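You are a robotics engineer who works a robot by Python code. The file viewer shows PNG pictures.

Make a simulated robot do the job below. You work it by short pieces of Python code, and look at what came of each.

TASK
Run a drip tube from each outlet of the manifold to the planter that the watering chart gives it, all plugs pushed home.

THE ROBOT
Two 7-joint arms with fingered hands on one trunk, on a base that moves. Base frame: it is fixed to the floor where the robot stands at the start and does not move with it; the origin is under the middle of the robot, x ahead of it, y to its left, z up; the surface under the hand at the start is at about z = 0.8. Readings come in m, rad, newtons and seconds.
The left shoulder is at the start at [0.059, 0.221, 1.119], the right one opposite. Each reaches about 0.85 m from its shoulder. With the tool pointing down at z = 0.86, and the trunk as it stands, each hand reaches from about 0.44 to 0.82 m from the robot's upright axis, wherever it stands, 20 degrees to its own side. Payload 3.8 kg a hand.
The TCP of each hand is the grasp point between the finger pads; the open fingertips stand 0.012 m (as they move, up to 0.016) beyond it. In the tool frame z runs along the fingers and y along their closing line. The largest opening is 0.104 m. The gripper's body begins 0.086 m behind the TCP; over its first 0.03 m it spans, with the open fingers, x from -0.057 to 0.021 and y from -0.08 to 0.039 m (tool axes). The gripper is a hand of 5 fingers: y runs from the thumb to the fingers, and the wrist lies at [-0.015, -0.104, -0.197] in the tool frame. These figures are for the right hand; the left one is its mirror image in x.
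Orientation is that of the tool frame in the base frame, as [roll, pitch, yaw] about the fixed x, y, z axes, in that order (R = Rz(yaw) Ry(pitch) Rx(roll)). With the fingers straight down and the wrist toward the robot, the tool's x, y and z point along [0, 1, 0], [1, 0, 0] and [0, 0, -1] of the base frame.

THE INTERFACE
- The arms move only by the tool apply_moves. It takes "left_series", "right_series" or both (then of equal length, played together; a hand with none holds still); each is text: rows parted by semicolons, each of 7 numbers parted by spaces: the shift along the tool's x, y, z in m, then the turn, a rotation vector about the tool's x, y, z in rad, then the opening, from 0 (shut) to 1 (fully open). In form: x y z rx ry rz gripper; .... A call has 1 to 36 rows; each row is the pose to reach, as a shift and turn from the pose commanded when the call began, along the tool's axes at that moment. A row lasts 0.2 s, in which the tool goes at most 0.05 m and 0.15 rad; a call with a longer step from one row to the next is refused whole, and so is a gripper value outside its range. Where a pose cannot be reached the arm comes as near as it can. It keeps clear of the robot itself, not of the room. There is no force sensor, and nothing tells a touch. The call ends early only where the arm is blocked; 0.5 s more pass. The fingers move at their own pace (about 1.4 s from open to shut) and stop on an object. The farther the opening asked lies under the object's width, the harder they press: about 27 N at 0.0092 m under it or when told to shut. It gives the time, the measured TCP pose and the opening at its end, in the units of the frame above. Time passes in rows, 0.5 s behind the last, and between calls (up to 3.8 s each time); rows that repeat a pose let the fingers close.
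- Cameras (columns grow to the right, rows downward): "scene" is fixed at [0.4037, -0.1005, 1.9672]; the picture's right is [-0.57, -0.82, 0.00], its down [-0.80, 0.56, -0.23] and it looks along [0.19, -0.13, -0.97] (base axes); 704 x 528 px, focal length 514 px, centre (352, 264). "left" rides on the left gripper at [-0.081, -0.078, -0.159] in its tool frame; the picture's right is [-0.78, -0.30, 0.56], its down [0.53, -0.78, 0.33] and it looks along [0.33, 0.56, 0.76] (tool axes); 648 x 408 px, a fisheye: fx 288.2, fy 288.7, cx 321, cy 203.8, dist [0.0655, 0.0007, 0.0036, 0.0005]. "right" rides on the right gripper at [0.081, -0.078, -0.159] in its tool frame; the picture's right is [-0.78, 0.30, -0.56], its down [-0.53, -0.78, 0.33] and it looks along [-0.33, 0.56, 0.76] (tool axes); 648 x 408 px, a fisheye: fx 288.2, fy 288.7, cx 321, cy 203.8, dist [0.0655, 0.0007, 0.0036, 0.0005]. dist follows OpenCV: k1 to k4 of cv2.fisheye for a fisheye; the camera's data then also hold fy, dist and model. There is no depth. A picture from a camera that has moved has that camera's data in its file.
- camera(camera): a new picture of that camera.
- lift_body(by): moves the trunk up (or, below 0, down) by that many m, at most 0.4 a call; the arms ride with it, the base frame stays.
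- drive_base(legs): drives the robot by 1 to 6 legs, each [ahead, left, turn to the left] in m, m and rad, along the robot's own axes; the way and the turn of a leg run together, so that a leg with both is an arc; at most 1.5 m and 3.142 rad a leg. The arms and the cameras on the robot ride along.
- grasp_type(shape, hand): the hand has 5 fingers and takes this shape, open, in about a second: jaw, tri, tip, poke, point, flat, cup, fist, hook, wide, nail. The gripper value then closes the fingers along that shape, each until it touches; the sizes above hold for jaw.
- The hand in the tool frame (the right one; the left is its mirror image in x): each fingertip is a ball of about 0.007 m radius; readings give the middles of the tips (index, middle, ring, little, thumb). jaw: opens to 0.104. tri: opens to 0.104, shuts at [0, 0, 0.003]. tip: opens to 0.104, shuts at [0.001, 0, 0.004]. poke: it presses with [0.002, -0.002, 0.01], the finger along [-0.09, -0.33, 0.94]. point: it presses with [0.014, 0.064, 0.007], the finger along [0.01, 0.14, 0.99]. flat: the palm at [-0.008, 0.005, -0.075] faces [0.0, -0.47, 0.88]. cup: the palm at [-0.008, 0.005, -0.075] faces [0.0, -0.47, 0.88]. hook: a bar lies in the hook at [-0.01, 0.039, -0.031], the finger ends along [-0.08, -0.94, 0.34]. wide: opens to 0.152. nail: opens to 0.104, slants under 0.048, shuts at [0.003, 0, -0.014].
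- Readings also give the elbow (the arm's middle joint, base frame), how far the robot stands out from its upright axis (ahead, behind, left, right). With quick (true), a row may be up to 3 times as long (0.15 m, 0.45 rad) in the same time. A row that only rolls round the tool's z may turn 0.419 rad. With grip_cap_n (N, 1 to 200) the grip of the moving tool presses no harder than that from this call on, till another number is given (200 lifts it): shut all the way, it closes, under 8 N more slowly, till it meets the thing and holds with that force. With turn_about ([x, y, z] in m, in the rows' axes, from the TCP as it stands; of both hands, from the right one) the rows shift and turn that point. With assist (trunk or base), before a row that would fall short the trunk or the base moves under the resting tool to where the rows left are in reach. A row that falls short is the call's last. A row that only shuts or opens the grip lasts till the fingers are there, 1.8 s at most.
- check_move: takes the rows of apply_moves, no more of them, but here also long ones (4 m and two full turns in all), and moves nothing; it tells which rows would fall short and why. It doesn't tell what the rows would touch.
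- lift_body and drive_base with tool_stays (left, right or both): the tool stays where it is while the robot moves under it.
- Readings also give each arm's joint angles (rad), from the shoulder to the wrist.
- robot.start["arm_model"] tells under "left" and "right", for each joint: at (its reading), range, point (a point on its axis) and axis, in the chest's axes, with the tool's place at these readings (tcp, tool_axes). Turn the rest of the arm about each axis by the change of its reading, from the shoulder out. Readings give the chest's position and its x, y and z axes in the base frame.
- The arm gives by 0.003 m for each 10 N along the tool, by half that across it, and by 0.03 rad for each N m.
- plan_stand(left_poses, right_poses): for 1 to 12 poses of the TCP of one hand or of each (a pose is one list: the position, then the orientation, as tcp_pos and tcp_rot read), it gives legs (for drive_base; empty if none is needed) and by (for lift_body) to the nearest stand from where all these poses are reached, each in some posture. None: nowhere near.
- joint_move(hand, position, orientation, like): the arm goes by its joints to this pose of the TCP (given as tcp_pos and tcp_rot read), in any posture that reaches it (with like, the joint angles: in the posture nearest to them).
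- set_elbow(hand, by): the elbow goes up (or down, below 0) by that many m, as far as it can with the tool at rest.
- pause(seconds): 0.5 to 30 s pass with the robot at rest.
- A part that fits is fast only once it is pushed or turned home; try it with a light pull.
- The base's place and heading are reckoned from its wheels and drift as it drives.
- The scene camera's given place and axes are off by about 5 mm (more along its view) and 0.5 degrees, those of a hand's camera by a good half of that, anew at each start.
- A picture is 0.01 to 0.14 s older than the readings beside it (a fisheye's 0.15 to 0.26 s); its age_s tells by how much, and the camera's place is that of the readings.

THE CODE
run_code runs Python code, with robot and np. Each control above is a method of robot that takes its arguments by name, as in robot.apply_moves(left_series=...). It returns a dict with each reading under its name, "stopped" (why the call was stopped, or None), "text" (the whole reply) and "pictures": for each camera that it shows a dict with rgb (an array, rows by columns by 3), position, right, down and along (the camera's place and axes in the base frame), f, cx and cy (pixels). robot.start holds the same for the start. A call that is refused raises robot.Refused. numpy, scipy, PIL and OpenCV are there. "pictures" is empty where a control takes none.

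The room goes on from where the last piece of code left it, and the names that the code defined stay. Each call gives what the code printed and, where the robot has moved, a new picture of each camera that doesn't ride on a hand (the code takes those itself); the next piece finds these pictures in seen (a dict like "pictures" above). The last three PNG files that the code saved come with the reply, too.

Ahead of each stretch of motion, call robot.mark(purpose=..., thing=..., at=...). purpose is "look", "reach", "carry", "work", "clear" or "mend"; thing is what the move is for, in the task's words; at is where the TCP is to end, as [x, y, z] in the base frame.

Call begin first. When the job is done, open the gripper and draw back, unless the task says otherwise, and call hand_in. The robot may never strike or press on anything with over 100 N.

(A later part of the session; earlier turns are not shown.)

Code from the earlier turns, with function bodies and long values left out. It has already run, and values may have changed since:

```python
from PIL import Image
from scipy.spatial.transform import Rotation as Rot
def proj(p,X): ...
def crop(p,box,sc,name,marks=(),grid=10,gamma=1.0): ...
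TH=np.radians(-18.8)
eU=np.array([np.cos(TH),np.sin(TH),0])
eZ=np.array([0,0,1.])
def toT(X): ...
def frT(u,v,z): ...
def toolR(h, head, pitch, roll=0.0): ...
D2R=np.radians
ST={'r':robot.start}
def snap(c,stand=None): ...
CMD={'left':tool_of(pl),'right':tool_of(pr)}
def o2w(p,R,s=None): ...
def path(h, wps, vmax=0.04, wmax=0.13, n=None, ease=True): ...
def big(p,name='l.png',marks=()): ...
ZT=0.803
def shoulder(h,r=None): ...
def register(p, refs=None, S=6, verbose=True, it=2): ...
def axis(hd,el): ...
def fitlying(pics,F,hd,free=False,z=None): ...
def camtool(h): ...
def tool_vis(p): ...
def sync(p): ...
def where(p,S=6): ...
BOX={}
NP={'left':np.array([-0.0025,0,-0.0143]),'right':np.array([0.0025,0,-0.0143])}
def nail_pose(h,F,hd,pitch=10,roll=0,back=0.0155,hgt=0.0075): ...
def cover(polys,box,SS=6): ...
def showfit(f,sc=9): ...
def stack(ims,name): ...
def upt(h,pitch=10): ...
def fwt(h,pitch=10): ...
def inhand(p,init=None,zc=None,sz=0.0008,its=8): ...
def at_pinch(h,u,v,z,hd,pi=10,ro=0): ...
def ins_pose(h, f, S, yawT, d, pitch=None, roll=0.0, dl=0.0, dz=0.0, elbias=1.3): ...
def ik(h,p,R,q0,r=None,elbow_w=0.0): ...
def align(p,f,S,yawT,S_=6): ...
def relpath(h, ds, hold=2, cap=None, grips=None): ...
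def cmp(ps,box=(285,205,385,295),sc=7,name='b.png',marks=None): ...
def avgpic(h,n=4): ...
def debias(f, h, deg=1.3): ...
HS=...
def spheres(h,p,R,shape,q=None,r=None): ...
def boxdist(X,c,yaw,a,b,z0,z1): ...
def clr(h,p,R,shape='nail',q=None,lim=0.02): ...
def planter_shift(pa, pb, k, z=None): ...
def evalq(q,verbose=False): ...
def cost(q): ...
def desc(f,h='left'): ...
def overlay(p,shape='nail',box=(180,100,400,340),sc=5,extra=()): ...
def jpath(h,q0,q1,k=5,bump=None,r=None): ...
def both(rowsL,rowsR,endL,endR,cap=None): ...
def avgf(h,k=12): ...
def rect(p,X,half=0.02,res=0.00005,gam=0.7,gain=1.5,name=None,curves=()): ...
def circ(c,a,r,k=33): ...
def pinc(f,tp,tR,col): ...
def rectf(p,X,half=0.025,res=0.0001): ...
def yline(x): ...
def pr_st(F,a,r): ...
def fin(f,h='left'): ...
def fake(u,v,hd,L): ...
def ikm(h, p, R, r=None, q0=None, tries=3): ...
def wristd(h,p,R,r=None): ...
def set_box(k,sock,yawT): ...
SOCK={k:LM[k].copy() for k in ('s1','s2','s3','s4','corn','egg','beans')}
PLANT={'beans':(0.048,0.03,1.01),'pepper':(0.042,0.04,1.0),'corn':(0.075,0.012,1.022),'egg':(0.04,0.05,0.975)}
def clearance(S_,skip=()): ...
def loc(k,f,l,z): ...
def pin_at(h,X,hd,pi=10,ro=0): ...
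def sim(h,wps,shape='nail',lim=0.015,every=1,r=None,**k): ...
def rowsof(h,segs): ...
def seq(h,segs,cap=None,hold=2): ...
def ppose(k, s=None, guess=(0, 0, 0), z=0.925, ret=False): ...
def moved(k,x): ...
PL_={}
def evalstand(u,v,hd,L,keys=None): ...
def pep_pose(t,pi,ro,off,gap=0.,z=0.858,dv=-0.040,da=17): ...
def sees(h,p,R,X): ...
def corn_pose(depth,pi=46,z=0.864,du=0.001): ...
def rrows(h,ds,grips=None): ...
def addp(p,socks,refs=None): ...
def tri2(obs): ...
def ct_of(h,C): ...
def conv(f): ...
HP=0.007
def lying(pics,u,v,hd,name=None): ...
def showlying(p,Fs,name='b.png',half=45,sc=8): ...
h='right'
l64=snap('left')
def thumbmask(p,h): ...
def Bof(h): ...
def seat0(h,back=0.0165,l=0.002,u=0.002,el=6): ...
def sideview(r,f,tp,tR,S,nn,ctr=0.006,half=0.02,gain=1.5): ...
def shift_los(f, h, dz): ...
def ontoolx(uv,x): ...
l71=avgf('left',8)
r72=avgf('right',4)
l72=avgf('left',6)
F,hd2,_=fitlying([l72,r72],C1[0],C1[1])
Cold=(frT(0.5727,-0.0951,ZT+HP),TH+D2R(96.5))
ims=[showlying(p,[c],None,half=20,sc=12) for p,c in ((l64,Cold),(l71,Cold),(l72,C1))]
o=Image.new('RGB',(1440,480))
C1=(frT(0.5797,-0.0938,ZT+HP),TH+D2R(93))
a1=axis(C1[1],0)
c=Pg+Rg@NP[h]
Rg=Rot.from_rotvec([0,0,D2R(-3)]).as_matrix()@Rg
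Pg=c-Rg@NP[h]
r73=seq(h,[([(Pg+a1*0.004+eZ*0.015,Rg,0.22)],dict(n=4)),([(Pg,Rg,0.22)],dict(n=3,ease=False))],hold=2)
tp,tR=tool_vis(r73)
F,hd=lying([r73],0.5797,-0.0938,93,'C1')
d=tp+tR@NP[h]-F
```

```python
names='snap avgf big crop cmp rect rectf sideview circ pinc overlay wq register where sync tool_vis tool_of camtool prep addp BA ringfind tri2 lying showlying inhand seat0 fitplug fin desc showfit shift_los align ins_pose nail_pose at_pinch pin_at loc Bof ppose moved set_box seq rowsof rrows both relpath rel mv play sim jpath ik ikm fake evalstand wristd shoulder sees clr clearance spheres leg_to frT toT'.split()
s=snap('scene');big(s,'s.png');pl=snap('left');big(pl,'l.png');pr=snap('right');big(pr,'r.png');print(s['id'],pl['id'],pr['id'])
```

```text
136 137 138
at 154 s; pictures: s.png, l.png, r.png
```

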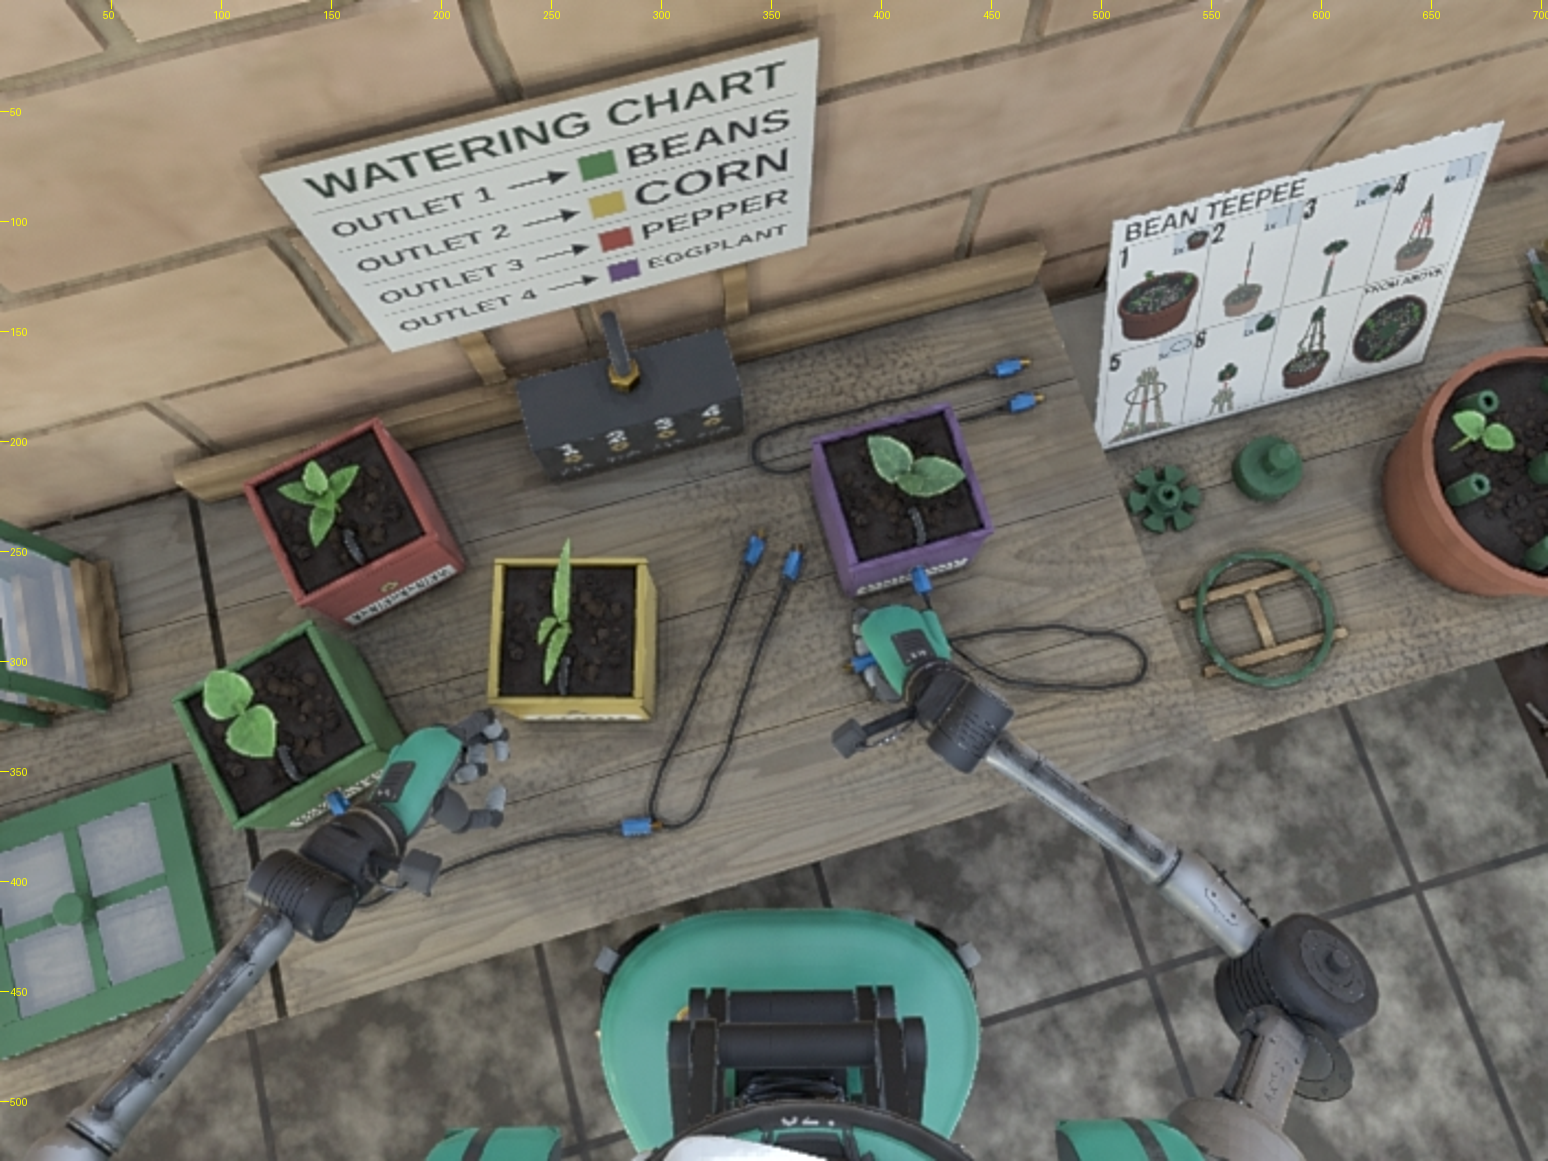

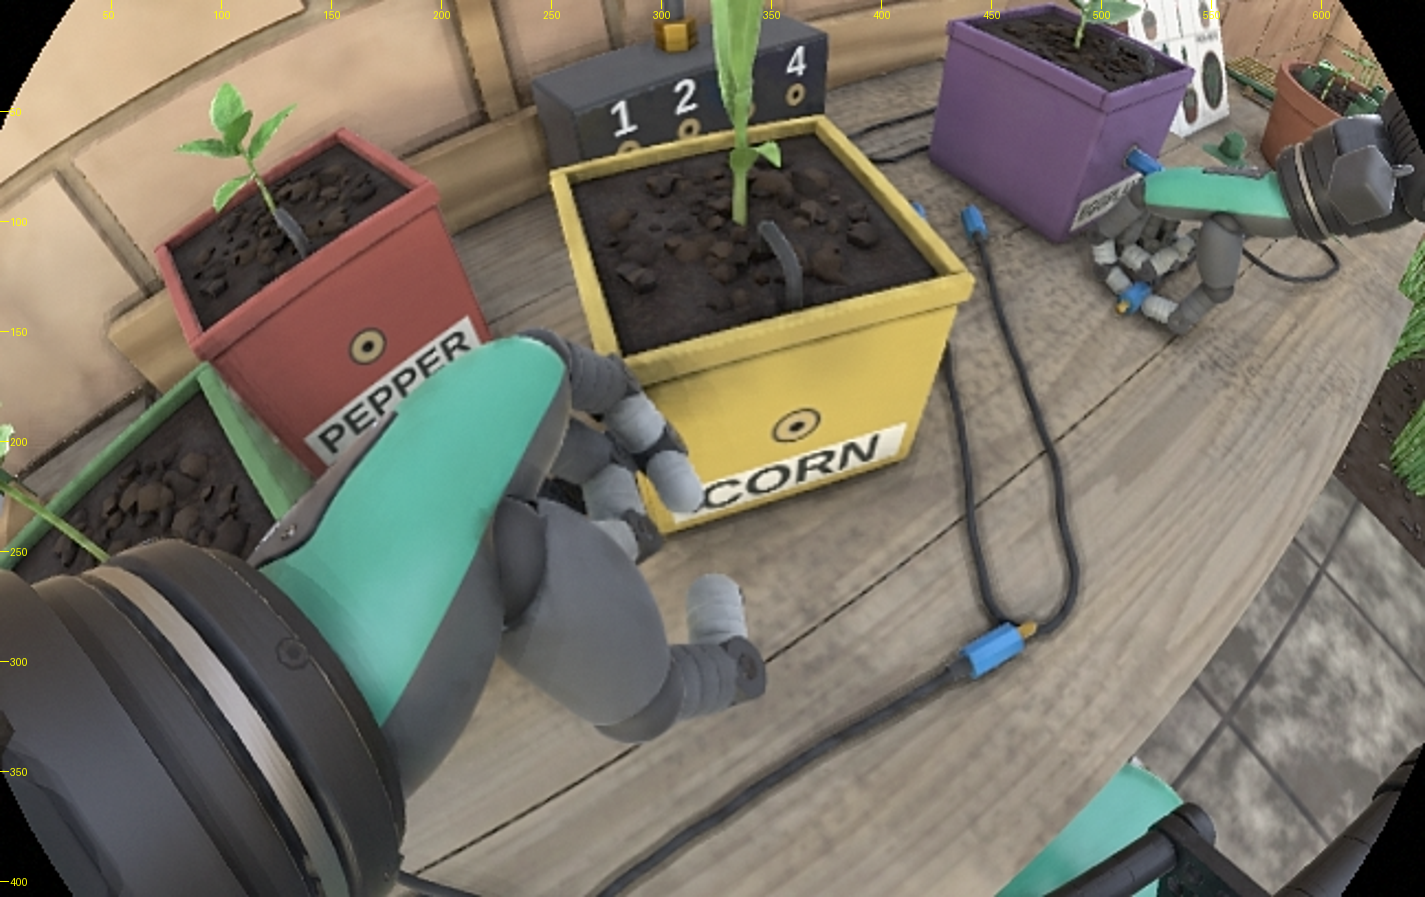

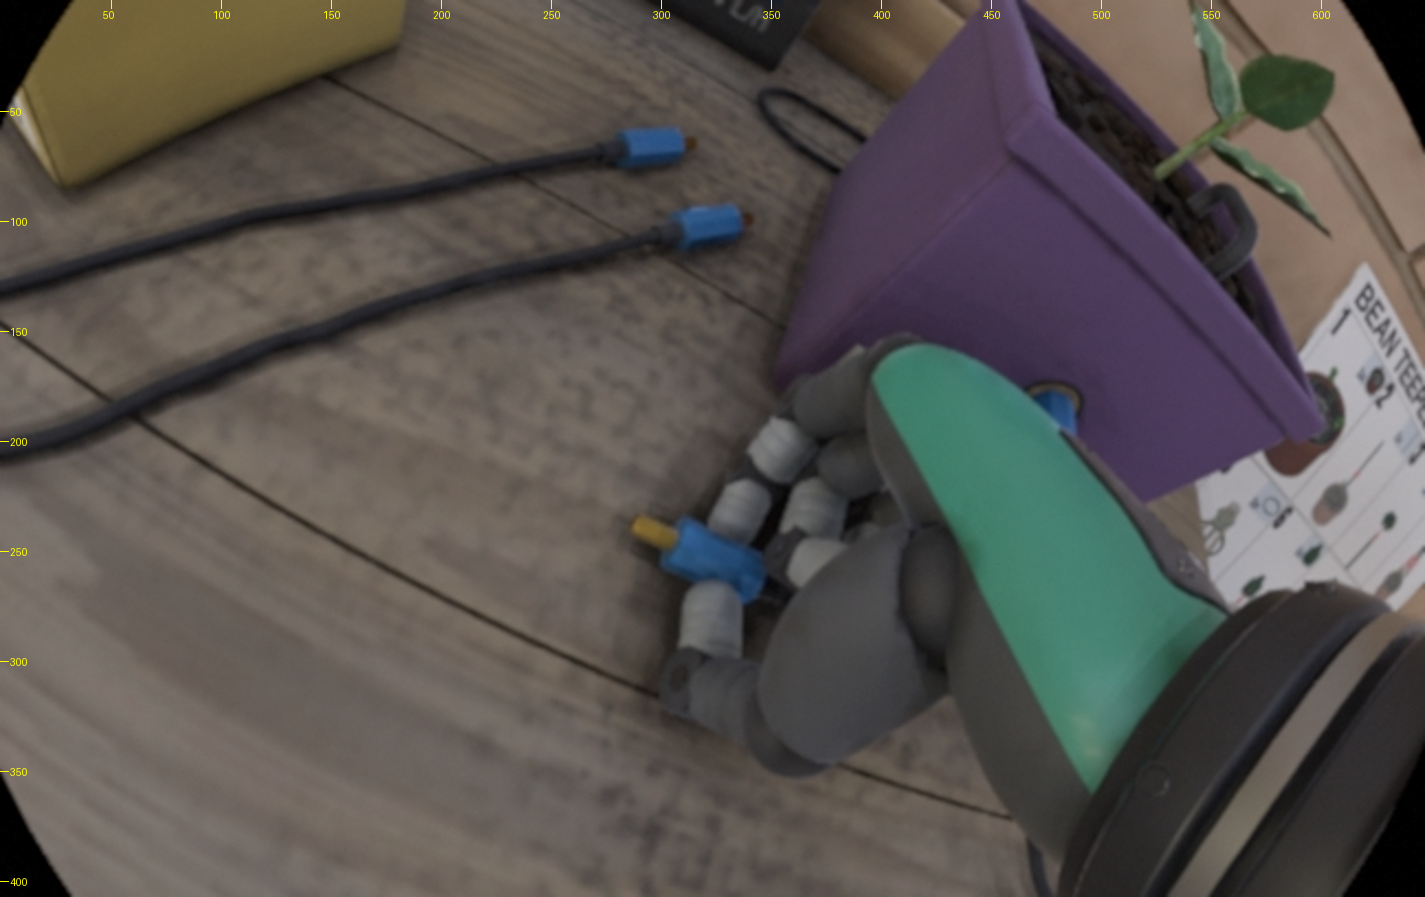

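```python
h='right'
p0,R0=o2w(*CMD[h]);X0=p0+R0@NP[h];print(toT(X0))
w1=(p0+frT(0,0.008,0.016),R0)
w2=(p0+frT(0.0,0.03,0.045),R0)
w3=at_pinch(h,0.68,-0.02,0.92,55,9,0)
sim(h,[w1,w2,w3],shape='nail0',lim=0.02)
print(PL_.keys())
for k,(h_,p,R) in PL_.items(): print(k,h_,np.round(toT(p+R@NP[h_]),3))
```

```text
[ 0.5805 -0.109   0.8074]
rows 8 every row is in reach
0 [ 0.58  -0.099  0.826] [ 0.81  0.72 -1.05  1.87  0.61 -1.05  0.83] 0.0 {'egg': (17.1, 2), 'table': (17.7, 0), 'plug_egg': (9.6, 13)}
1 [ 0.58  -0.081  0.85 ] [ 0.85  0.69 -1.05  1.91  0.61 -1.13  0.86] 0.0 {}
2 [ 0.583 -0.066  0.869] [ 0.87  0.63 -1.04  1.94  0.53 -1.25  0.99] 0.0 {}
3 [ 0.594 -0.051  0.887] [ 0.91  0.54 -1.05  1.92  0.47 -1.38  1.11] 0.0 {}
4 [ 0.613 -0.037  0.903] [ 0.95  0.43 -1.05  1.85  0.41 -1.49  1.21] 0.0 {'egg': (18.6, 9)}
5 [ 0.636 -0.028  0.913] [ 1.    0.32 -1.05  1.74  0.37 -1.56  1.29] 0.0 {'egg': (13.3, 9)}
6 [ 0.66  -0.022  0.919] [ 1.05  0.23 -1.05  1.61  0.33 -1.59  1.34] 0.0 {'egg': (18.5, 9)}
7 [ 0.68 -0.02  0.92] [ 1.08  0.16 -1.05  1.49  0.31 -1.59  1.38] 0.0 {}
dict_keys(['s1', 's2', 's3', 's4', 'pep', 'corn', 'A2', 'B1', 'B2', 'D1', 'D2', 'C2', 'egg', 'eggL', 's4R', 's4R10', 's4R20', 's4R30', 'lane', 'Lwait'])
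s1 left [0.846 0.127 0.853]
s2 left [0.846 0.077 0.853]
s3 left [0.846 0.027 0.853]
s4 left [ 0.846 -0.023  0.853]
pep left [0.765 0.33  0.861]
corn left [0.559 0.14  0.861]
A2 left [0.481 0.164 0.808]
B1 left [ 0.72  -0.027  0.808]
B2 left [ 0.64  -0.025  0.808]
D1 left [ 0.847 -0.352  0.808]
D2 left [ 0.804 -0.352  0.808]
C2 right [ 0.53  -0.116  0.808]
egg right [ 0.6   -0.178  0.861]
eggL left [ 0.59  -0.178  0.861]
s4R right [ 0.846 -0.023  0.853]
s4R10 right [ 0.849 -0.02   0.855]
s4R20 right [ 0.849 -0.02   0.855]
s4R30 right [ 0.849 -0.02   0.855]
lane right [ 0.68 -0.02  0.92]
Lwait left [0.556 0.26  0.913]
at 154 s; pictures: scene
```

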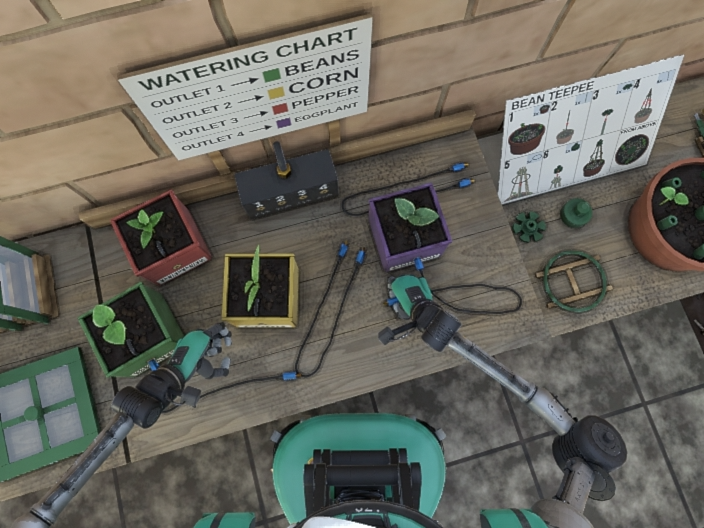

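```python
np.set_printoptions(suppress=True,linewidth=200)
print(np.round(HS['nail']*1000,1));print(np.round(HS['body']*1000,1))
print(PLANT)
register(pl);register(pr)
FB1=lying([pr],0.733,-0.036,-36,'B1');FB2=lying([pr],0.706,-0.071,-36,'B2')
showlying(pr,[FB1,FB2],'b.png')
crop(pl,(470,90,580,170),10,'a.png')
```

```text
[[  3.  20. -14.   9.]
 [  3.  36. -24.  10.]
 [  5.  48. -38.  11.]
 [  2. -20. -14.   9.]
 [  2. -46. -20.  11.]
 [  2. -50. -45.  18.]
 [ -9.   2. -33.   9.]
 [ -9.  30. -33.  10.]
 [-27.  28. -40.  10.]
 [-44.  24. -48.  11.]
 [-30.   0. -45.  12.]]
[[   8.   26.  -72.   11.]
 [ -15.   26.  -75.   14.]
 [ -44.   18.  -78.   14.]
 [   3.  -10.  -95.   20.]
 [ -37.  -10.  -95.   21.]
 [   0.  -40.  -80.   22.]
 [ -15.  -55. -130.   40.]
 [ -15.  -80. -165.   42.]
 [ -15. -104. -197.   55.]
 [  81.  -82. -168.   26.]
 [  45.  -80. -165.   15.]]
{'beans': (0.048, 0.03, 1.01), 'pepper': (0.042, 0.04, 1.0), 'corn': (0.075, 0.012, 1.022), 'egg': (0.04, 0.05, 0.975)}
reg 137 n 905 dp [ 1.4   0.09  0.09 -1.3   0.61  1.24] sd [0.12 0.19 0.15 0.5  0.33 0.23]
reg 138 n 549 dp [-0.69 -0.73 -1.21  2.01 -1.27 -1.36] sd [0.18 0.15 0.12 0.56 0.91 0.6 ]
  plug B1 [ 0.7346 -0.0343  0.8086] -33.6
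  plug B2 [ 0.7085 -0.0698  0.8086] -35.5
at 154 s; pictures: b.png, a.png
```

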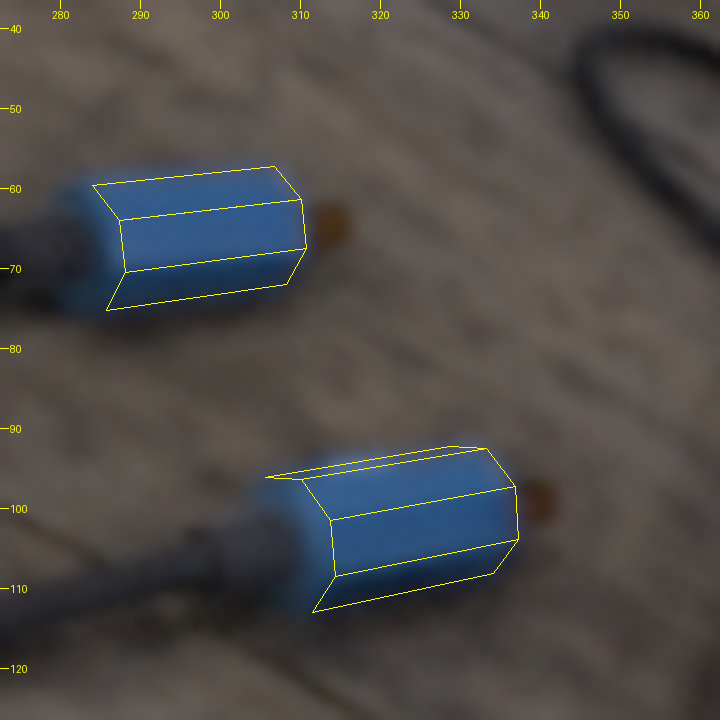

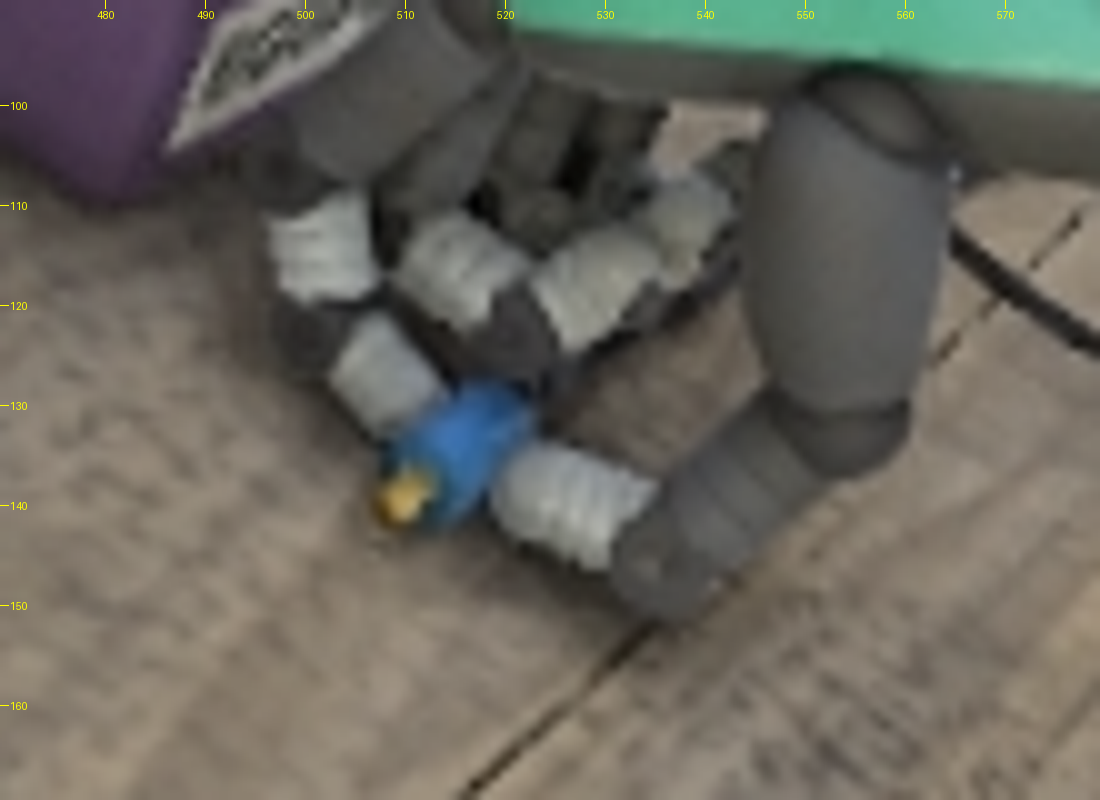

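```python
qL=np.array(ST['r']['left_joint angles'])
for nm,(F,hd) in (('B1',FB1),('B2',FB2)):
  for sk in (0,-8,-14):
    for ro in (0,6,10):
        p,R=nail_pose('left',F,hd+D2R(sk),10,ro,0.016,0.006+0.0194*np.sin(D2R(ro)))
        c_=F-axis(hd,0)*0.016;p=p+(c_-(p+R@NP['left']))*[1,1,0]
        q,er=ik('left',p,R,qL)
        print(nm,sk,ro,np.round(q,2),round(er,2),{k:v for k,v in clr('left',p,R,'nail',q,0.012).items() if k!='table'})
print({k:(toT(c),round(np.degrees(y-TH),1)) for k,(c,y) in BOX.items()})
print(robot.start['arm_model']['left'] if 0 else [j['range'] for j in robot.start['arm_model']['left']['joints']] if 'joints' in robot.start['arm_model']['left'] else robot.start['arm_model']['left'].keys())
```

```text
B1 0 0 [ 1.36 -0.05 -1.66  0.79  0.76 -1.54  2.28] 0.0 {'egg': (3.5, 18), 'egg_plant': (-21.1, 20)}
B1 0 6 [ 1.37  0.02 -1.62  0.85  0.82 -1.51  2.27] 0.0 {'egg_plant': (-5.0, 20)}
B1 0 10 [ 1.37  0.06 -1.6   0.89  0.87 -1.48  2.26] 0.0 {'egg_plant': (6.5, 20)}
B1 -8 0 [ 1.34  0.04 -1.62  0.93  0.68 -1.51  2.2 ] 0.0 {'egg_plant': (-19.7, 20)}
B1 -8 6 [ 1.35  0.09 -1.59  0.96  0.77 -1.47  2.17] 0.0 {'egg_plant': (-5.1, 20)}
B1 -8 10 [ 1.36  0.12 -1.58  0.98  0.83 -1.44  2.15] 0.0 {'egg_plant': (5.4, 20)}
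B1 -14 0 [ 1.32  0.1  -1.59  1.01  0.63 -1.48  2.13] 0.0 {'egg_plant': (-17.5, 20)}
B1 -14 6 [ 1.34  0.13 -1.57  1.03  0.73 -1.44  2.09] 0.0 {'egg_plant': (-4.3, 20)}
B1 -14 10 [ 1.35  0.16 -1.56  1.03  0.8  -1.41  2.07] 0.0 {'egg_plant': (5.4, 20)}
B2 0 0 [ 1.36 -0.13 -1.68  0.75  0.77 -1.56  2.3 ] 0.0 {'egg': (-14.6, 17), 'egg_plant': (-28.4, 20)}
B2 0 6 [ 1.37 -0.06 -1.64  0.83  0.83 -1.53  2.29] 0.0 {'egg': (-7.9, 17), 'egg_plant': (-18.7, 20)}
B2 0 10 [ 1.37 -0.02 -1.61  0.87  0.87 -1.5   2.28] 0.0 {'egg': (-1.7, 17), 'egg_plant': (-13.3, 20)}
B2 -8 0 [ 1.34 -0.04 -1.64  0.9   0.69 -1.53  2.22] 0.0 {'egg': (-5.6, 17), 'egg_plant': (-24.9, 20)}
B2 -8 6 [ 1.35  0.01 -1.61  0.95  0.76 -1.49  2.2 ] 0.0 {'egg': (0.1, 17), 'egg_plant': (-18.7, 20)}
B2 -8 10 [ 1.36  0.04 -1.59  0.96  0.82 -1.46  2.18] 0.0 {'egg': (3.1, 5), 'egg_plant': (-13.3, 20)}
B2 -14 0 [ 1.32  0.01 -1.61  0.99  0.63 -1.5   2.15] 0.0 {'egg': (1.1, 17), 'egg_plant': (-15.2, 20)}
B2 -14 6 [ 1.33  0.06 -1.59  1.01  0.73 -1.46  2.12] 0.0 {'egg': (5.2, 5), 'egg_plant': (-18.7, 20)}
B2 -14 10 [ 1.35  0.08 -1.58  1.02  0.79 -1.43  2.1 ] 0.0 {'egg': (6.9, 5), 'egg_plant': (-13.3, 20)}
{'corn': (array([0.6651, 0.168 , 0.8016]), np.float64(-16.0)), 'egg': (array([ 0.7167, -0.1767,  0.8016]), np.float64(-0.2)), 'beans': (array([0.6546, 0.4484, 0.8016]), np.float64(16.0)), 'pepper': (array([0.8397, 0.3517, 0.8016]), np.float64(13.0))}
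dict_keys(['at', 'range', 'point', 'axis', 'slides', 'tcp', 'tool_axes'])
at 154 s; pictures: none, as the robot has not moved
```

```python
print(robot.start['arm_model']['left']['range']);print(robot.start['arm_model']['right']['range'])
evalstand(0.115,0.10,-15,0.05,keys=['pep','s3','s2','s1','corn','B1','B2','A2'])
for ro in (-6,0,6):
  for pi in (5,):
    for d in (0.04,0.012,0.0):
        X=loc('pepper',-0.017-d,0,0.8644-0.003);p,R=pin_at('left',X,13,pi,ro);sc,q,j=ikm('left',p,R,q0=np.array([1.36,0.05,-1.6,0.89,0.87,-1.48,2.26]))
        print(ro,pi,d,round(sc,2),j,np.round(q,2),clr('left',p,R,'nail0',q,0.02))
```

```text
[[-1.15192, 2.96706], [-0.40143, 2.56563], [-2.56563, 2.56563], [0.03491, 2.51327], [-2.86234, 2.86234], [-2.00713, 2.00713], [-3.00197, 3.00197]]
[[-1.15192, 2.96706], [-0.40143, 2.56563], [-2.56563, 2.56563], [0.03491, 2.51327], [-2.86234, 2.86234], [-2.00713, 2.00713], [-3.00197, 3.00197]]
(0.115, 0.1, -15, 0.05) [0.22 0.3  1.17] s1:far s2:far s3:far pep:0.36/6 corn:-1.06/7 A2:0.00/4 B1:0.38/2 B2:0.39/7
-6 5 0.04 0.28 7 [ 1.78  0.65 -2.19  1.28  1.41 -1.7   2.71] {'corn': (6.4, 17), 'corn_plant': (-25.1, 19), 'beans': (19.1, 2)}
-6 5 0.012 0.32 6 [ 1.74  0.59 -2.17  1.12  1.4  -1.68  2.61] {'corn': (14.0, 17), 'corn_plant': (-11.8, 19), 'pepper': (12.2, 16)}
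-6 5 0.0 0.33 6 [ 1.72  0.56 -2.16  1.04  1.4  -1.67  2.57] {'corn': (18.0, 17), 'corn_plant': (-6.1, 19), 'pepper': (0.2, 16)}
0 5 0.04 0.29 7 [ 1.78  0.73 -2.12  1.34  1.39 -1.66  2.71] {'corn': (17.0, 17), 'corn_plant': (-5.9, 19), 'beans': (16.6, 2)}
0 5 0.012 0.37 6 [ 1.75  0.67 -2.11  1.19  1.4  -1.63  2.62] {'corn_plant': (6.7, 19), 'beans': (18.0, 2), 'pepper': (12.2, 16)}
0 5 0.0 0.38 6 [ 1.73  0.64 -2.1   1.11  1.4  -1.62  2.57] {'corn_plant': (12.3, 19), 'beans': (18.7, 2), 'pepper': (0.2, 16)}
6 5 0.04 0.3 7 [ 1.75  0.82 -2.03  1.4   1.36 -1.62  2.7 ] {'corn_plant': (13.6, 19), 'beans': (14.6, 2), 'pepper_plant': (16.4, 20)}
6 5 0.012 0.39 7 [ 1.73  0.76 -2.02  1.24  1.37 -1.59  2.61] {'beans': (16.0, 2), 'pepper': (12.4, 16), 'pepper_plant': (12.2, 20)}
6 5 0.0 0.43 6 [ 1.73  0.72 -2.04  1.17  1.4  -1.57  2.57] {'beans': (16.7, 2), 'pepper': (0.4, 16), 'pepper_plant': (12.2, 20)}
at 154 s; pictures: none, as the robot has not moved
```

```python
def handsgap(pl_,Rl,ql,pr_,Rr,qr):
    A=spheres('left',pl_,Rl,'nail',ql);B=spheres('right',pr_,Rr,'nail',qr)
    d=np.linalg.norm(A[:,None,:3]-B[None,:,:3],axis=2)-A[:,None,3]-B[None,:,3];return d.min()
def b1pose(F,hd,shift,ro,hg,pi=10,back=0.016):
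    R=toolR('left',hd,D2R(pi),D2R(ro));c=F-axis(hd,0)*back+np.cross(eZ,axis(hd,0))*shift;c[2]=ZT+hg
    return c-R@NP['left'],R
F1,h1=FB1;h1=TH+D2R(-35)
h='right';p0,R0=o2w(*CMD[h])
wR=[(p0+frT(0,0.006,0.014),R0),(p0+frT(-0.008,0.018,0.04),R0),at_pinch(h,0.53,-0.10,0.89,92,15,0),at_pinch(h,0.485,-0.13,0.90,95,22,0)]
sim('right',wR,shape='nail0',lim=0.02,vmax=0.025)
wL=[at_pinch('left',0.535,0.14,0.93,-88,24,0),at_pinch('left',0.585,0.03,0.92,-58,14,6),at_pinch('left',0.68,0.0,0.88,-38,10,10),b1pose(F1,h1,0.005,10,0.028)]
sim('left',wL,lim=0.02)
pR,RR_=wR[-1]
for X in [(0.58,0.03,0.92),(0.72,-0.02,0.81),(0.60,0.0,0.90),(0.55,0.1,0.93),(0.65,0.0,0.81)]:
    print(X,sees('right',pR,RR_,frT(*X)),np.round(proj(camtool('right'),RR_.T@(frT(*X)-pR))))
for w in [at_pinch('left',0.60,0.03,0.92,-55,12,0),at_pinch('left',0.58,0.05,0.92,-70,15,0),at_pinch('left',0.55,0.10,0.93,-80,20,0)]:
    X=pR+RR_@NP['right'];print(sees('left',*w,X),np.round(proj(camtool('left'),w[1].T@(X-w[0]))),np.linalg.norm(w[0]+w[1]@camtool('left')['position']-X))
```

```text
rows 8 every row is in reach
0 [ 0.58  -0.103  0.82 ] [ 0.81  0.73 -1.05  1.86  0.61 -1.03  0.82] 0.0 {'egg': (16.0, 2), 'table': (11.7, 0), 'plug_egg': (3.6, 13)}
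1 [ 0.577 -0.094  0.838] [ 0.82  0.72 -1.05  1.9   0.61 -1.08  0.85] 0.0 {'plug_egg': (13.5, 9)}
2 [ 0.567 -0.092  0.856] [ 0.83  0.76 -1.03  1.97  0.65 -1.11  0.86] 0.0 {}
3 [ 0.551 -0.095  0.876] [ 0.82  0.83 -0.99  2.05  0.72 -1.1   0.86] 0.0 {}
4 [ 0.531 -0.1    0.89 ] [ 0.79  0.91 -0.95  2.13  0.79 -1.07  0.86] 0.0 {}
5 [ 0.513 -0.108  0.896] [ 0.76  1.01 -0.92  2.18  0.88 -1.    0.83] 0.0 {}
6 [ 0.497 -0.12   0.899] [ 0.72  1.11 -0.89  2.21  0.98 -0.91  0.78] 0.0 {}
7 [ 0.485 -0.13   0.9  ] [ 0.69  1.18 -0.87  2.23  1.06 -0.84  0.74] 0.0 {}
rows 15 left hand would fall short: row 4, 5 (row 4: joint 4 at its end (1 is at the shoulder); short by 0.028 m and 0.087 rad; another posture of the arm reaches the last pose; with assist the robot looks for a place from which the rows are in reach)
0 [0.55  0.237 0.917] [ 0.95  1.78 -1.28  2.36  1.16 -0.37  1.02] 0.0 {'corn': (5.0, 2)}
1 [0.543 0.211 0.922] [ 1.    1.71 -1.3   2.45  0.84 -0.52  1.38] 0.0 {'corn': (8.6, 2), 'corn_plant': (1.5, 2)}
2 [0.538 0.182 0.927] [ 1.02  1.59 -1.29  2.51  0.66 -0.75  1.62] 0.0 {'corn': (11.4, 1), 'corn_plant': (-6.0, 2)}
3 [0.535 0.152 0.93 ] [ 1.79  1.4  -2.04  2.51  0.59 -0.94  1.85] 0.55 {'corn': (9.0, 1), 'corn_plant': (7.5, 2)}
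4 [0.536 0.124 0.93 ] [ 1.77  1.2  -2.    2.51  0.56 -1.16  2.07] 0.0 {'corn': (3.8, 1), 'corn_plant': (18.7, 12)}
5 [0.542 0.096 0.929] [ 1.76  1.   -1.94  2.43  0.66 -1.32  2.23] 0.0 {'corn': (5.1, 1)}
6 [0.554 0.07  0.927] [ 1.74  0.82 -1.88  2.31  0.77 -1.44  2.33] 0.0 {'corn': (5.5, 8)}
7 [0.569 0.047 0.924] [ 1.73  0.67 -1.84  2.16  0.87 -1.52  2.39] 0.0 {'corn': (9.1, 9)}
8 [0.586 0.029 0.92 ] [ 1.71  0.55 -1.8   2.    0.95 -1.59  2.43] 0.0 {}
9 [0.613 0.018 0.911] [ 1.68  0.48 -1.78  1.83  1.   -1.59  2.44] 0.0 {}
10 [0.648 0.009 0.897] [ 1.64  0.39 -1.77  1.62  1.04 -1.58  2.42] 0.0 {}
11 [0.678 0.001 0.882] [ 1.6   0.3  -1.76  1.4   1.07 -1.56  2.4 ] 0.0 {}
12 [ 0.698 -0.008  0.865] [ 1.57  0.23 -1.76  1.24  1.07 -1.52  2.36] 0.0 {}
13 [ 0.713 -0.015  0.846] [ 1.53  0.16 -1.77  1.09  1.06 -1.48  2.32] 0.0 {}
14 [ 0.724 -0.021  0.83 ] [ 1.5   0.09 -1.77  0.95  1.06 -1.43  2.29] 0.0 {'table': (15.3, 0)}
(0.58, 0.03, 0.92) True [203.  60.]
(0.72, -0.02, 0.81) True [303.  97.]
(0.6, 0.0, 0.9) True [245.  79.]
(0.55, 0.1, 0.93) True [119.  45.]
(0.65, 0.0, 0.81) True [264. 120.]
False [541. 494.] 0.21006356409309682
False [621. 375.] 0.2192886537867161
False [639. 260.] 0.2746333174764522
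at 154 s; pictures: scene
```

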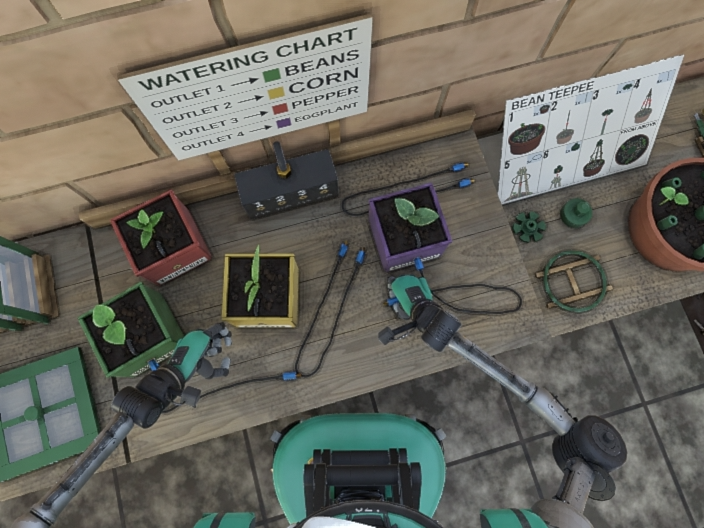

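```python
wL=[at_pinch('left',0.525,0.17,0.935,-95,24,20),at_pinch('left',0.53,0.07,0.93,-72,16,20),at_pinch('left',0.60,0.01,0.915,-50,12,14),at_pinch('left',0.685,-0.005,0.875,-37,10,10),b1pose(F1,h1,0.005,10,0.028)]
sim('left',wL,lim=0.02)
rowsL,(PL1,RL1)=path('left',wL);rowsR,(PR1,RR1)=path('right',wR,vmax=0.022)
ql=np.array(ST['r']['left_joint angles']);qr=np.array(ST['r']['right_joint angles'])
for i in range(len(rowsL)):
    j=min(i,len(rowsR)-1);a=o2w(PL1[i],RL1[i]);b=o2w(PR1[j],RR1[j]);ql,_=ik('left',*a,ql);qr,_=ik('right',*b,qr);print(i,round(handsgap(*a,ql,*b,qr),3),end='; ')
```

```text
rows 16 every row is in reach
0 [0.548 0.246 0.919] [ 0.88  1.79 -1.2   2.33  1.42 -0.4   0.79] 0.0 {'corn': (6.3, 2)}
1 [0.539 0.229 0.925] [ 0.91  1.75 -1.16  2.38  1.31 -0.55  1.  ] 0.0 {'corn': (10.7, 2), 'corn_plant': (17.1, 2)}
2 [0.531 0.208 0.931] [ 0.94  1.66 -1.11  2.41  1.25 -0.74  1.17] 0.0 {'corn': (13.1, 2), 'corn_plant': (4.6, 2)}
3 [0.525 0.184 0.935] [ 0.98  1.51 -1.08  2.41  1.23 -0.96  1.31] 0.0 {'corn': (11.1, 2), 'corn_plant': (2.0, 2)}
4 [0.525 0.155 0.935] [ 1.03  1.34 -1.08  2.39  1.15 -1.17  1.49] 0.0 {'corn': (5.2, 2), 'corn_plant': (9.1, 2)}
5 [0.526 0.121 0.934] [ 1.08  1.15 -1.12  2.37  1.03 -1.36  1.71] 0.0 {'corn': (0.3, 2), 'corn_plant': (15.8, 12)}
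6 [0.528 0.086 0.931] [ 1.13  0.95 -1.17  2.3   0.94 -1.54  1.9 ] 0.0 {'corn': (6.7, 2)}
7 [0.534 0.059 0.929] [ 1.16  0.78 -1.21  2.22  0.88 -1.68  2.05] 0.0 {}
8 [0.554 0.035 0.925] [ 1.2   0.64 -1.25  2.09  0.83 -1.77  2.14] 0.0 {}
9 [0.583 0.017 0.919] [ 1.23  0.53 -1.27  1.92  0.79 -1.82  2.2 ] 0.0 {}
10 [0.612 0.007 0.911] [ 1.25  0.44 -1.29  1.77  0.76 -1.84  2.23] 0.0 {}
11 [0.645 0.002 0.898] [ 1.27  0.37 -1.31  1.59  0.73 -1.81  2.23] 0.0 {}
12 [ 0.675 -0.003  0.882] [ 1.28  0.29 -1.32  1.4   0.7  -1.78  2.23] 0.0 {}
13 [ 0.697 -0.009  0.865] [ 1.29  0.22 -1.34  1.24  0.68 -1.72  2.21] 0.0 {}
14 [ 0.713 -0.015  0.846] [ 1.28  0.15 -1.35  1.09  0.67 -1.65  2.18] 0.0 {}
15 [ 0.724 -0.021  0.83 ] [ 1.28  0.09 -1.36  0.95  0.66 -1.58  2.16] 0.0 {'table': (15.3, 0)}
0 0.271; 1 0.249; 2 0.224; 3 0.195; 4 0.168; 5 0.141; 6 0.126; 7 0.123; 8 0.129; 9 0.105; 10 0.098; 11 0.104; 12 0.119; 13 0.114; 14 0.109; 15 0.102;
at 154 s; pictures: scene
```

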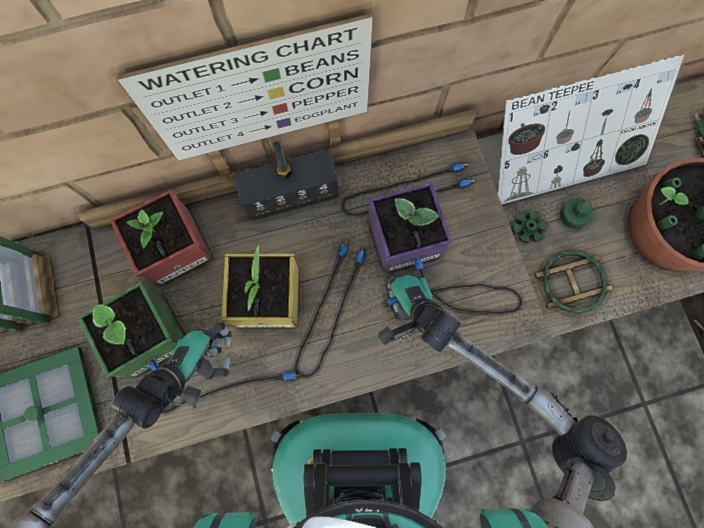

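```python
h='right';p0,R0=o2w(*CMD[h])
wR=[(p0+frT(-0.008,0.018,0.04),R0),at_pinch(h,0.53,-0.10,0.89,92,15,0),at_pinch(h,0.485,-0.13,0.90,95,22,0)]
robot.mark(purpose='carry',thing='plug of the eggplant tube, for outlet 4',at=[float(x) for x in wR[-1][0]])
r75=seq('right',[([(p0+frT(0,0.007,0.016),R0)],dict(n=2,ease=False)),(wR,dict(vmax=0.028))],cap=22,hold=2)
where(r75);fC1=inhand(r75,seat0('right',0.0147),zc=NP['right']@upt('right')+0.001,sz=0.001);showfit(fC1).save('a.png');big(r75,'r.png')
```

```text
pic 139 rows 11 t 156.6 stopped None gap 0.0073 tips [0.0034, 0.0105, -0.0137] [0.0025, -0.0125, -0.0164] []
  q [0.684, 1.18, -0.869, 2.222, 1.061, -0.834, 0.735] elbowT [ 0.1212 -0.3976  1.0715]
reg 139 n 1125 dp [-0.66  0.65 -1.55  1.75  1.05  0.  ] sd [0.1  0.13 0.09 0.36 0.28 0.17]
  seen tcpT [ 0.4866 -0.1272  0.884 ] off cmd (T,mm) [ 1.84 -0.27 -1.85] mrad(tool) [-3.7  3.8  3.3]
  inhand 139: pinch->axis(l,u) [1.5 1.3] back 16.5 yaw 3.5 el 2.2 roll 2 tip(f,l,u) [27.8  3.2  2.3] cost 0.132
at 157 s; pictures: scene, a.png, r.png
```

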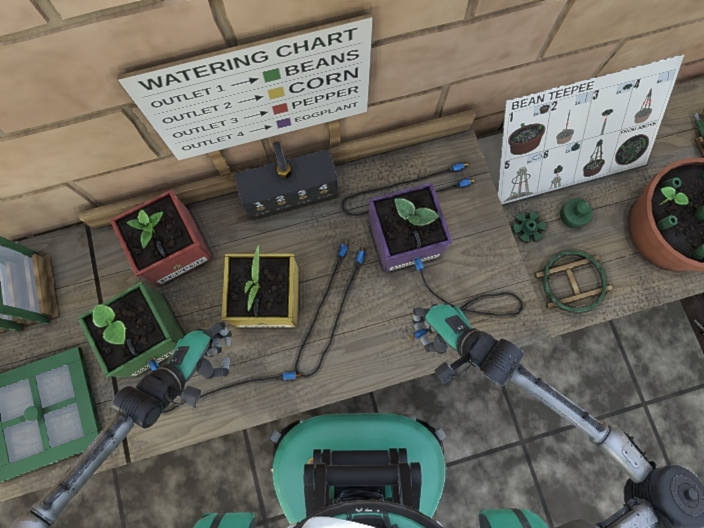

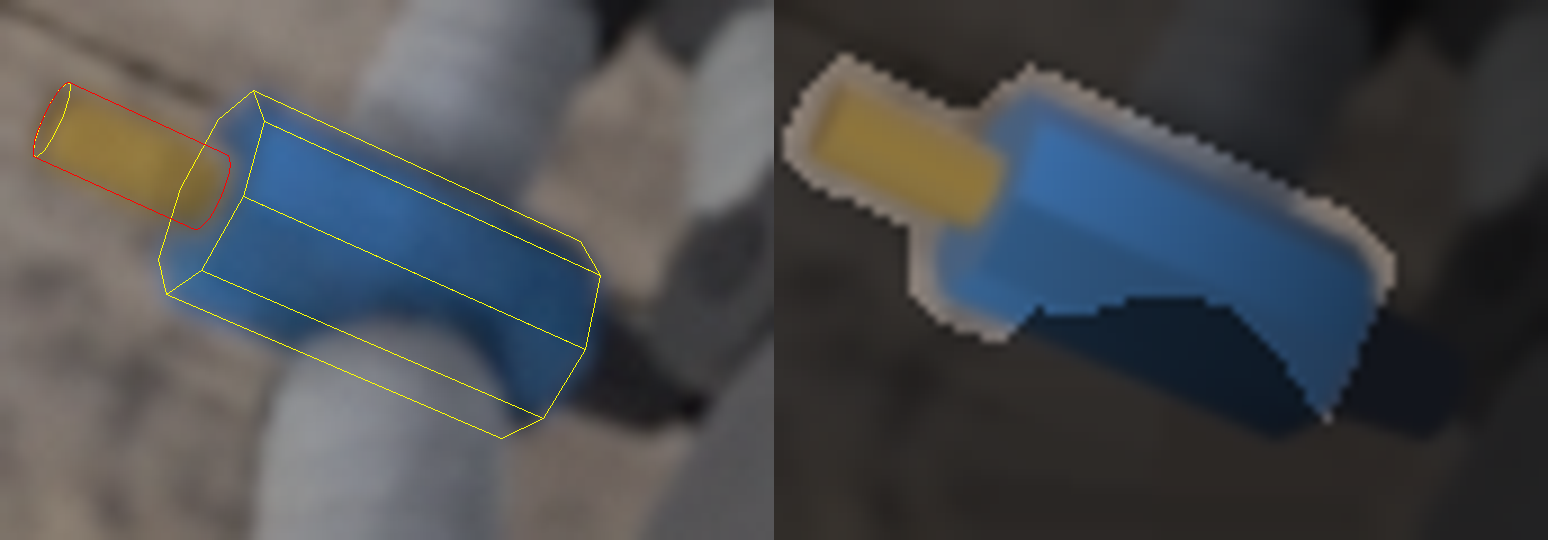

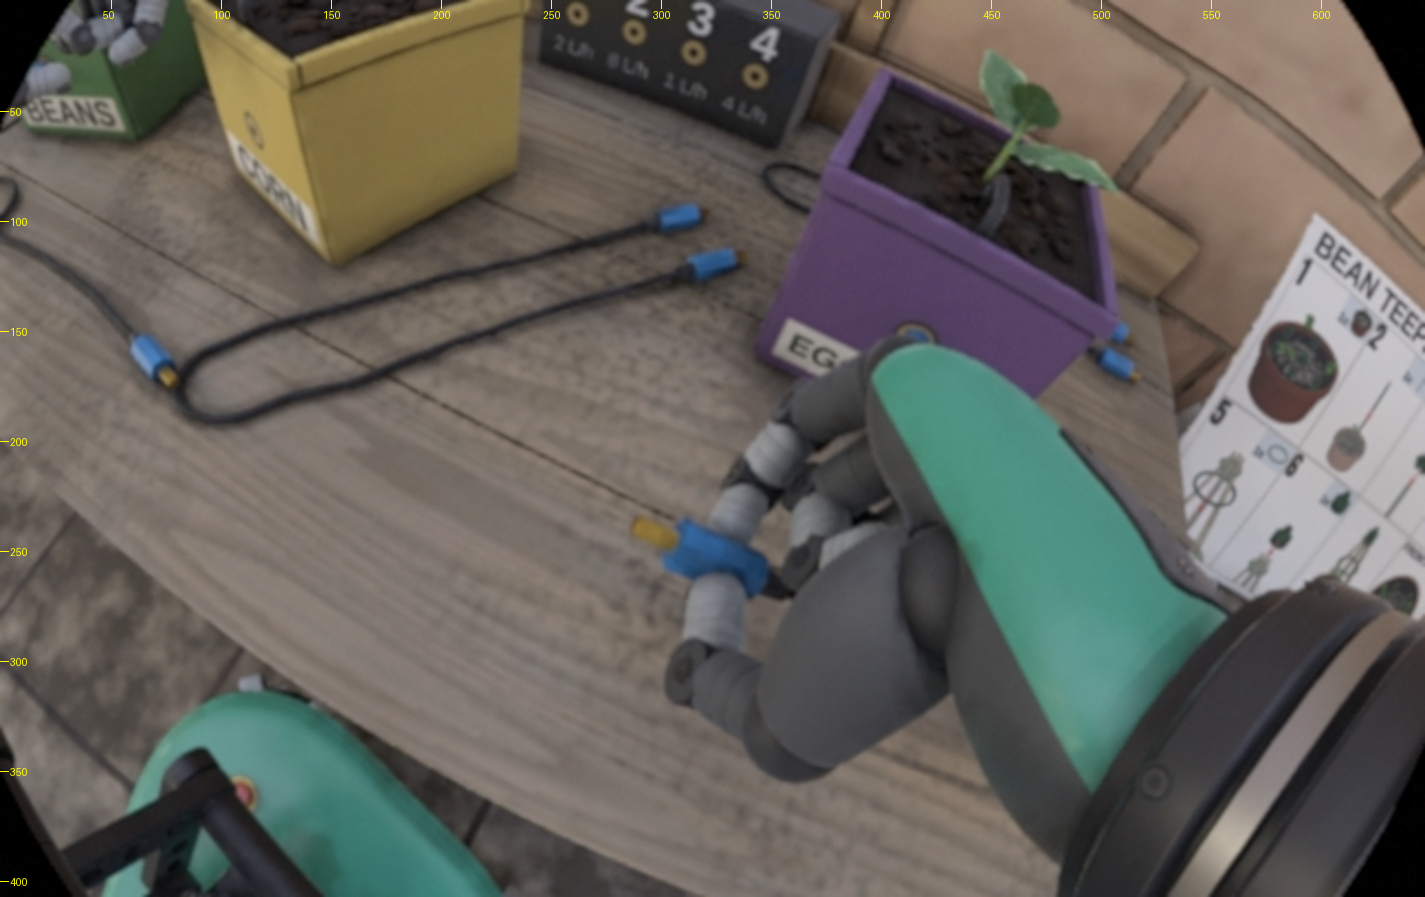

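```python
sync(r75)
FB1=lying([r75,pr],0.734,-0.035,-35,'B1');FB2=lying([r75,pr],0.708,-0.07,-35,'B2');F1=FB1[0]
wL=[at_pinch('left',0.515,0.17,0.945,-95,24,24),at_pinch('left',0.52,0.07,0.935,-72,16,22),at_pinch('left',0.595,0.01,0.915,-50,12,14),at_pinch('left',0.685,-0.005,0.875,-37,10,10),b1pose(F1,h1,0.005,10,0.028)]
sim('left',wL,lim=0.015)
```

```text
plug B1 [ 0.7349 -0.0345  0.8086] -33.8
  plug B2 [ 0.7084 -0.0697  0.8086] -35.2
rows 17 every row is in reach
0 [0.547 0.25  0.921] [ 0.88  1.81 -1.2   2.34  1.47 -0.39  0.75] 0.0 {'corn': (9.0, 2)}
1 [0.536 0.236 0.929] [ 0.9   1.79 -1.15  2.39  1.39 -0.52  0.93] 0.0 {}
2 [0.526 0.219 0.937] [ 0.93  1.72 -1.09  2.43  1.34 -0.7   1.08] 0.0 {'corn_plant': (14.2, 2)}
3 [0.518 0.198 0.943] [ 0.96  1.61 -1.05  2.43  1.33 -0.9   1.22] 0.0 {'corn_plant': (12.6, 2)}
4 [0.515 0.173 0.945] [ 1.01  1.44 -1.03  2.4   1.32 -1.12  1.35] 0.0 {'corn_plant': (10.3, 2)}
5 [0.515 0.143 0.944] [ 1.05  1.27 -1.06  2.4   1.19 -1.28  1.57] 0.0 {'corn': (14.2, 2)}
6 [0.517 0.107 0.94 ] [ 1.1   1.07 -1.11  2.36  1.06 -1.46  1.8 ] 0.0 {'corn': (6.7, 2)}
7 [0.519 0.074 0.936] [ 1.15  0.88 -1.17  2.3   0.97 -1.62  1.98] 0.0 {}
8 [0.53  0.05  0.931] [ 1.18  0.73 -1.22  2.21  0.89 -1.73  2.11] 0.0 {}
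9 [0.556 0.028 0.925] [ 1.21  0.6  -1.26  2.06  0.84 -1.8   2.19] 0.0 {}
10 [0.586 0.013 0.918] [ 1.24  0.5  -1.29  1.9   0.79 -1.84  2.24] 0.0 {}
11 [0.616 0.006 0.908] [ 1.26  0.43 -1.3   1.75  0.76 -1.84  2.25] 0.0 {}
12 [0.648 0.001 0.895] [ 1.28  0.36 -1.32  1.57  0.73 -1.81  2.24] 0.0 {}
13 [ 0.677 -0.003  0.88 ] [ 1.29  0.28 -1.33  1.39  0.71 -1.77  2.24] 0.0 {}
14 [ 0.698 -0.009  0.864] [ 1.29  0.22 -1.35  1.24  0.69 -1.72  2.22] 0.0 {}
15 [ 0.713 -0.015  0.846] [ 1.29  0.16 -1.36  1.1   0.68 -1.65  2.19] 0.0 {}
16 [ 0.725 -0.021  0.83 ] [ 1.29  0.09 -1.37  0.96  0.67 -1.59  2.17] 0.0 {}
at 157 s; pictures: scene
```

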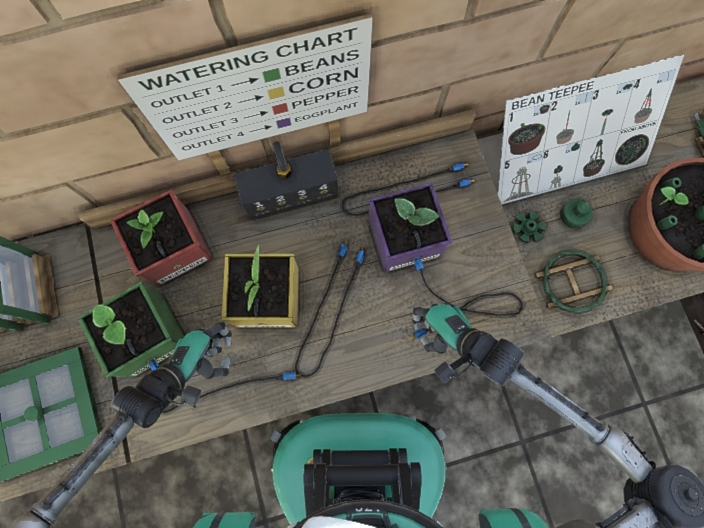

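```python
robot.mark(purpose='reach',thing='plug of the pepper tube, for outlet 3',at=[float(x) for x in wL[-1][0]])
l76=seq('left',[(wL,{})],hold=2)
where(l76);r76=snap('right');register(r76)
FB1=lying([l76,r76],0.735,-0.0345,-34,'B1');showlying(l76,[FB1,FB2],'b.png',half=70,sc=6);big(l76,'l.png');crop(r76,(240,0,440,140),7,'a.png',gamma=0.7)
```

```text
pic 140 rows 19 t 160.6 stopped None gap 0.0225 tips [-0.0031, 0.0194, -0.0127] [-0.0022, -0.0194, -0.0151] []
  q [1.262, 0.094, -1.318, 0.972, 0.616, -1.602, 2.145] elbowT [0.4736 0.2335 1.0577]
reg 140 n 190 dp [-0.03  2.19 -2.   -0.11 -3.11  1.81] sd [0.37 0.31 0.19 1.14 1.56 0.8 ]
  seen tcpT [ 0.7213 -0.0211  0.8174] off cmd (T,mm) [-1.89  2.2   2.06] mrad(tool) [-7.3  2.4  3.1]
reg 141 n 1012 dp [-0.59 -0.61  0.41  1.55 -0.39  0.05] sd [0.11 0.15 0.1  0.46 0.32 0.17]
  plug B1 [ 0.7338 -0.034   0.8086] -36.8
at 161 s; pictures: scene, b.png, l.png, a.png
```

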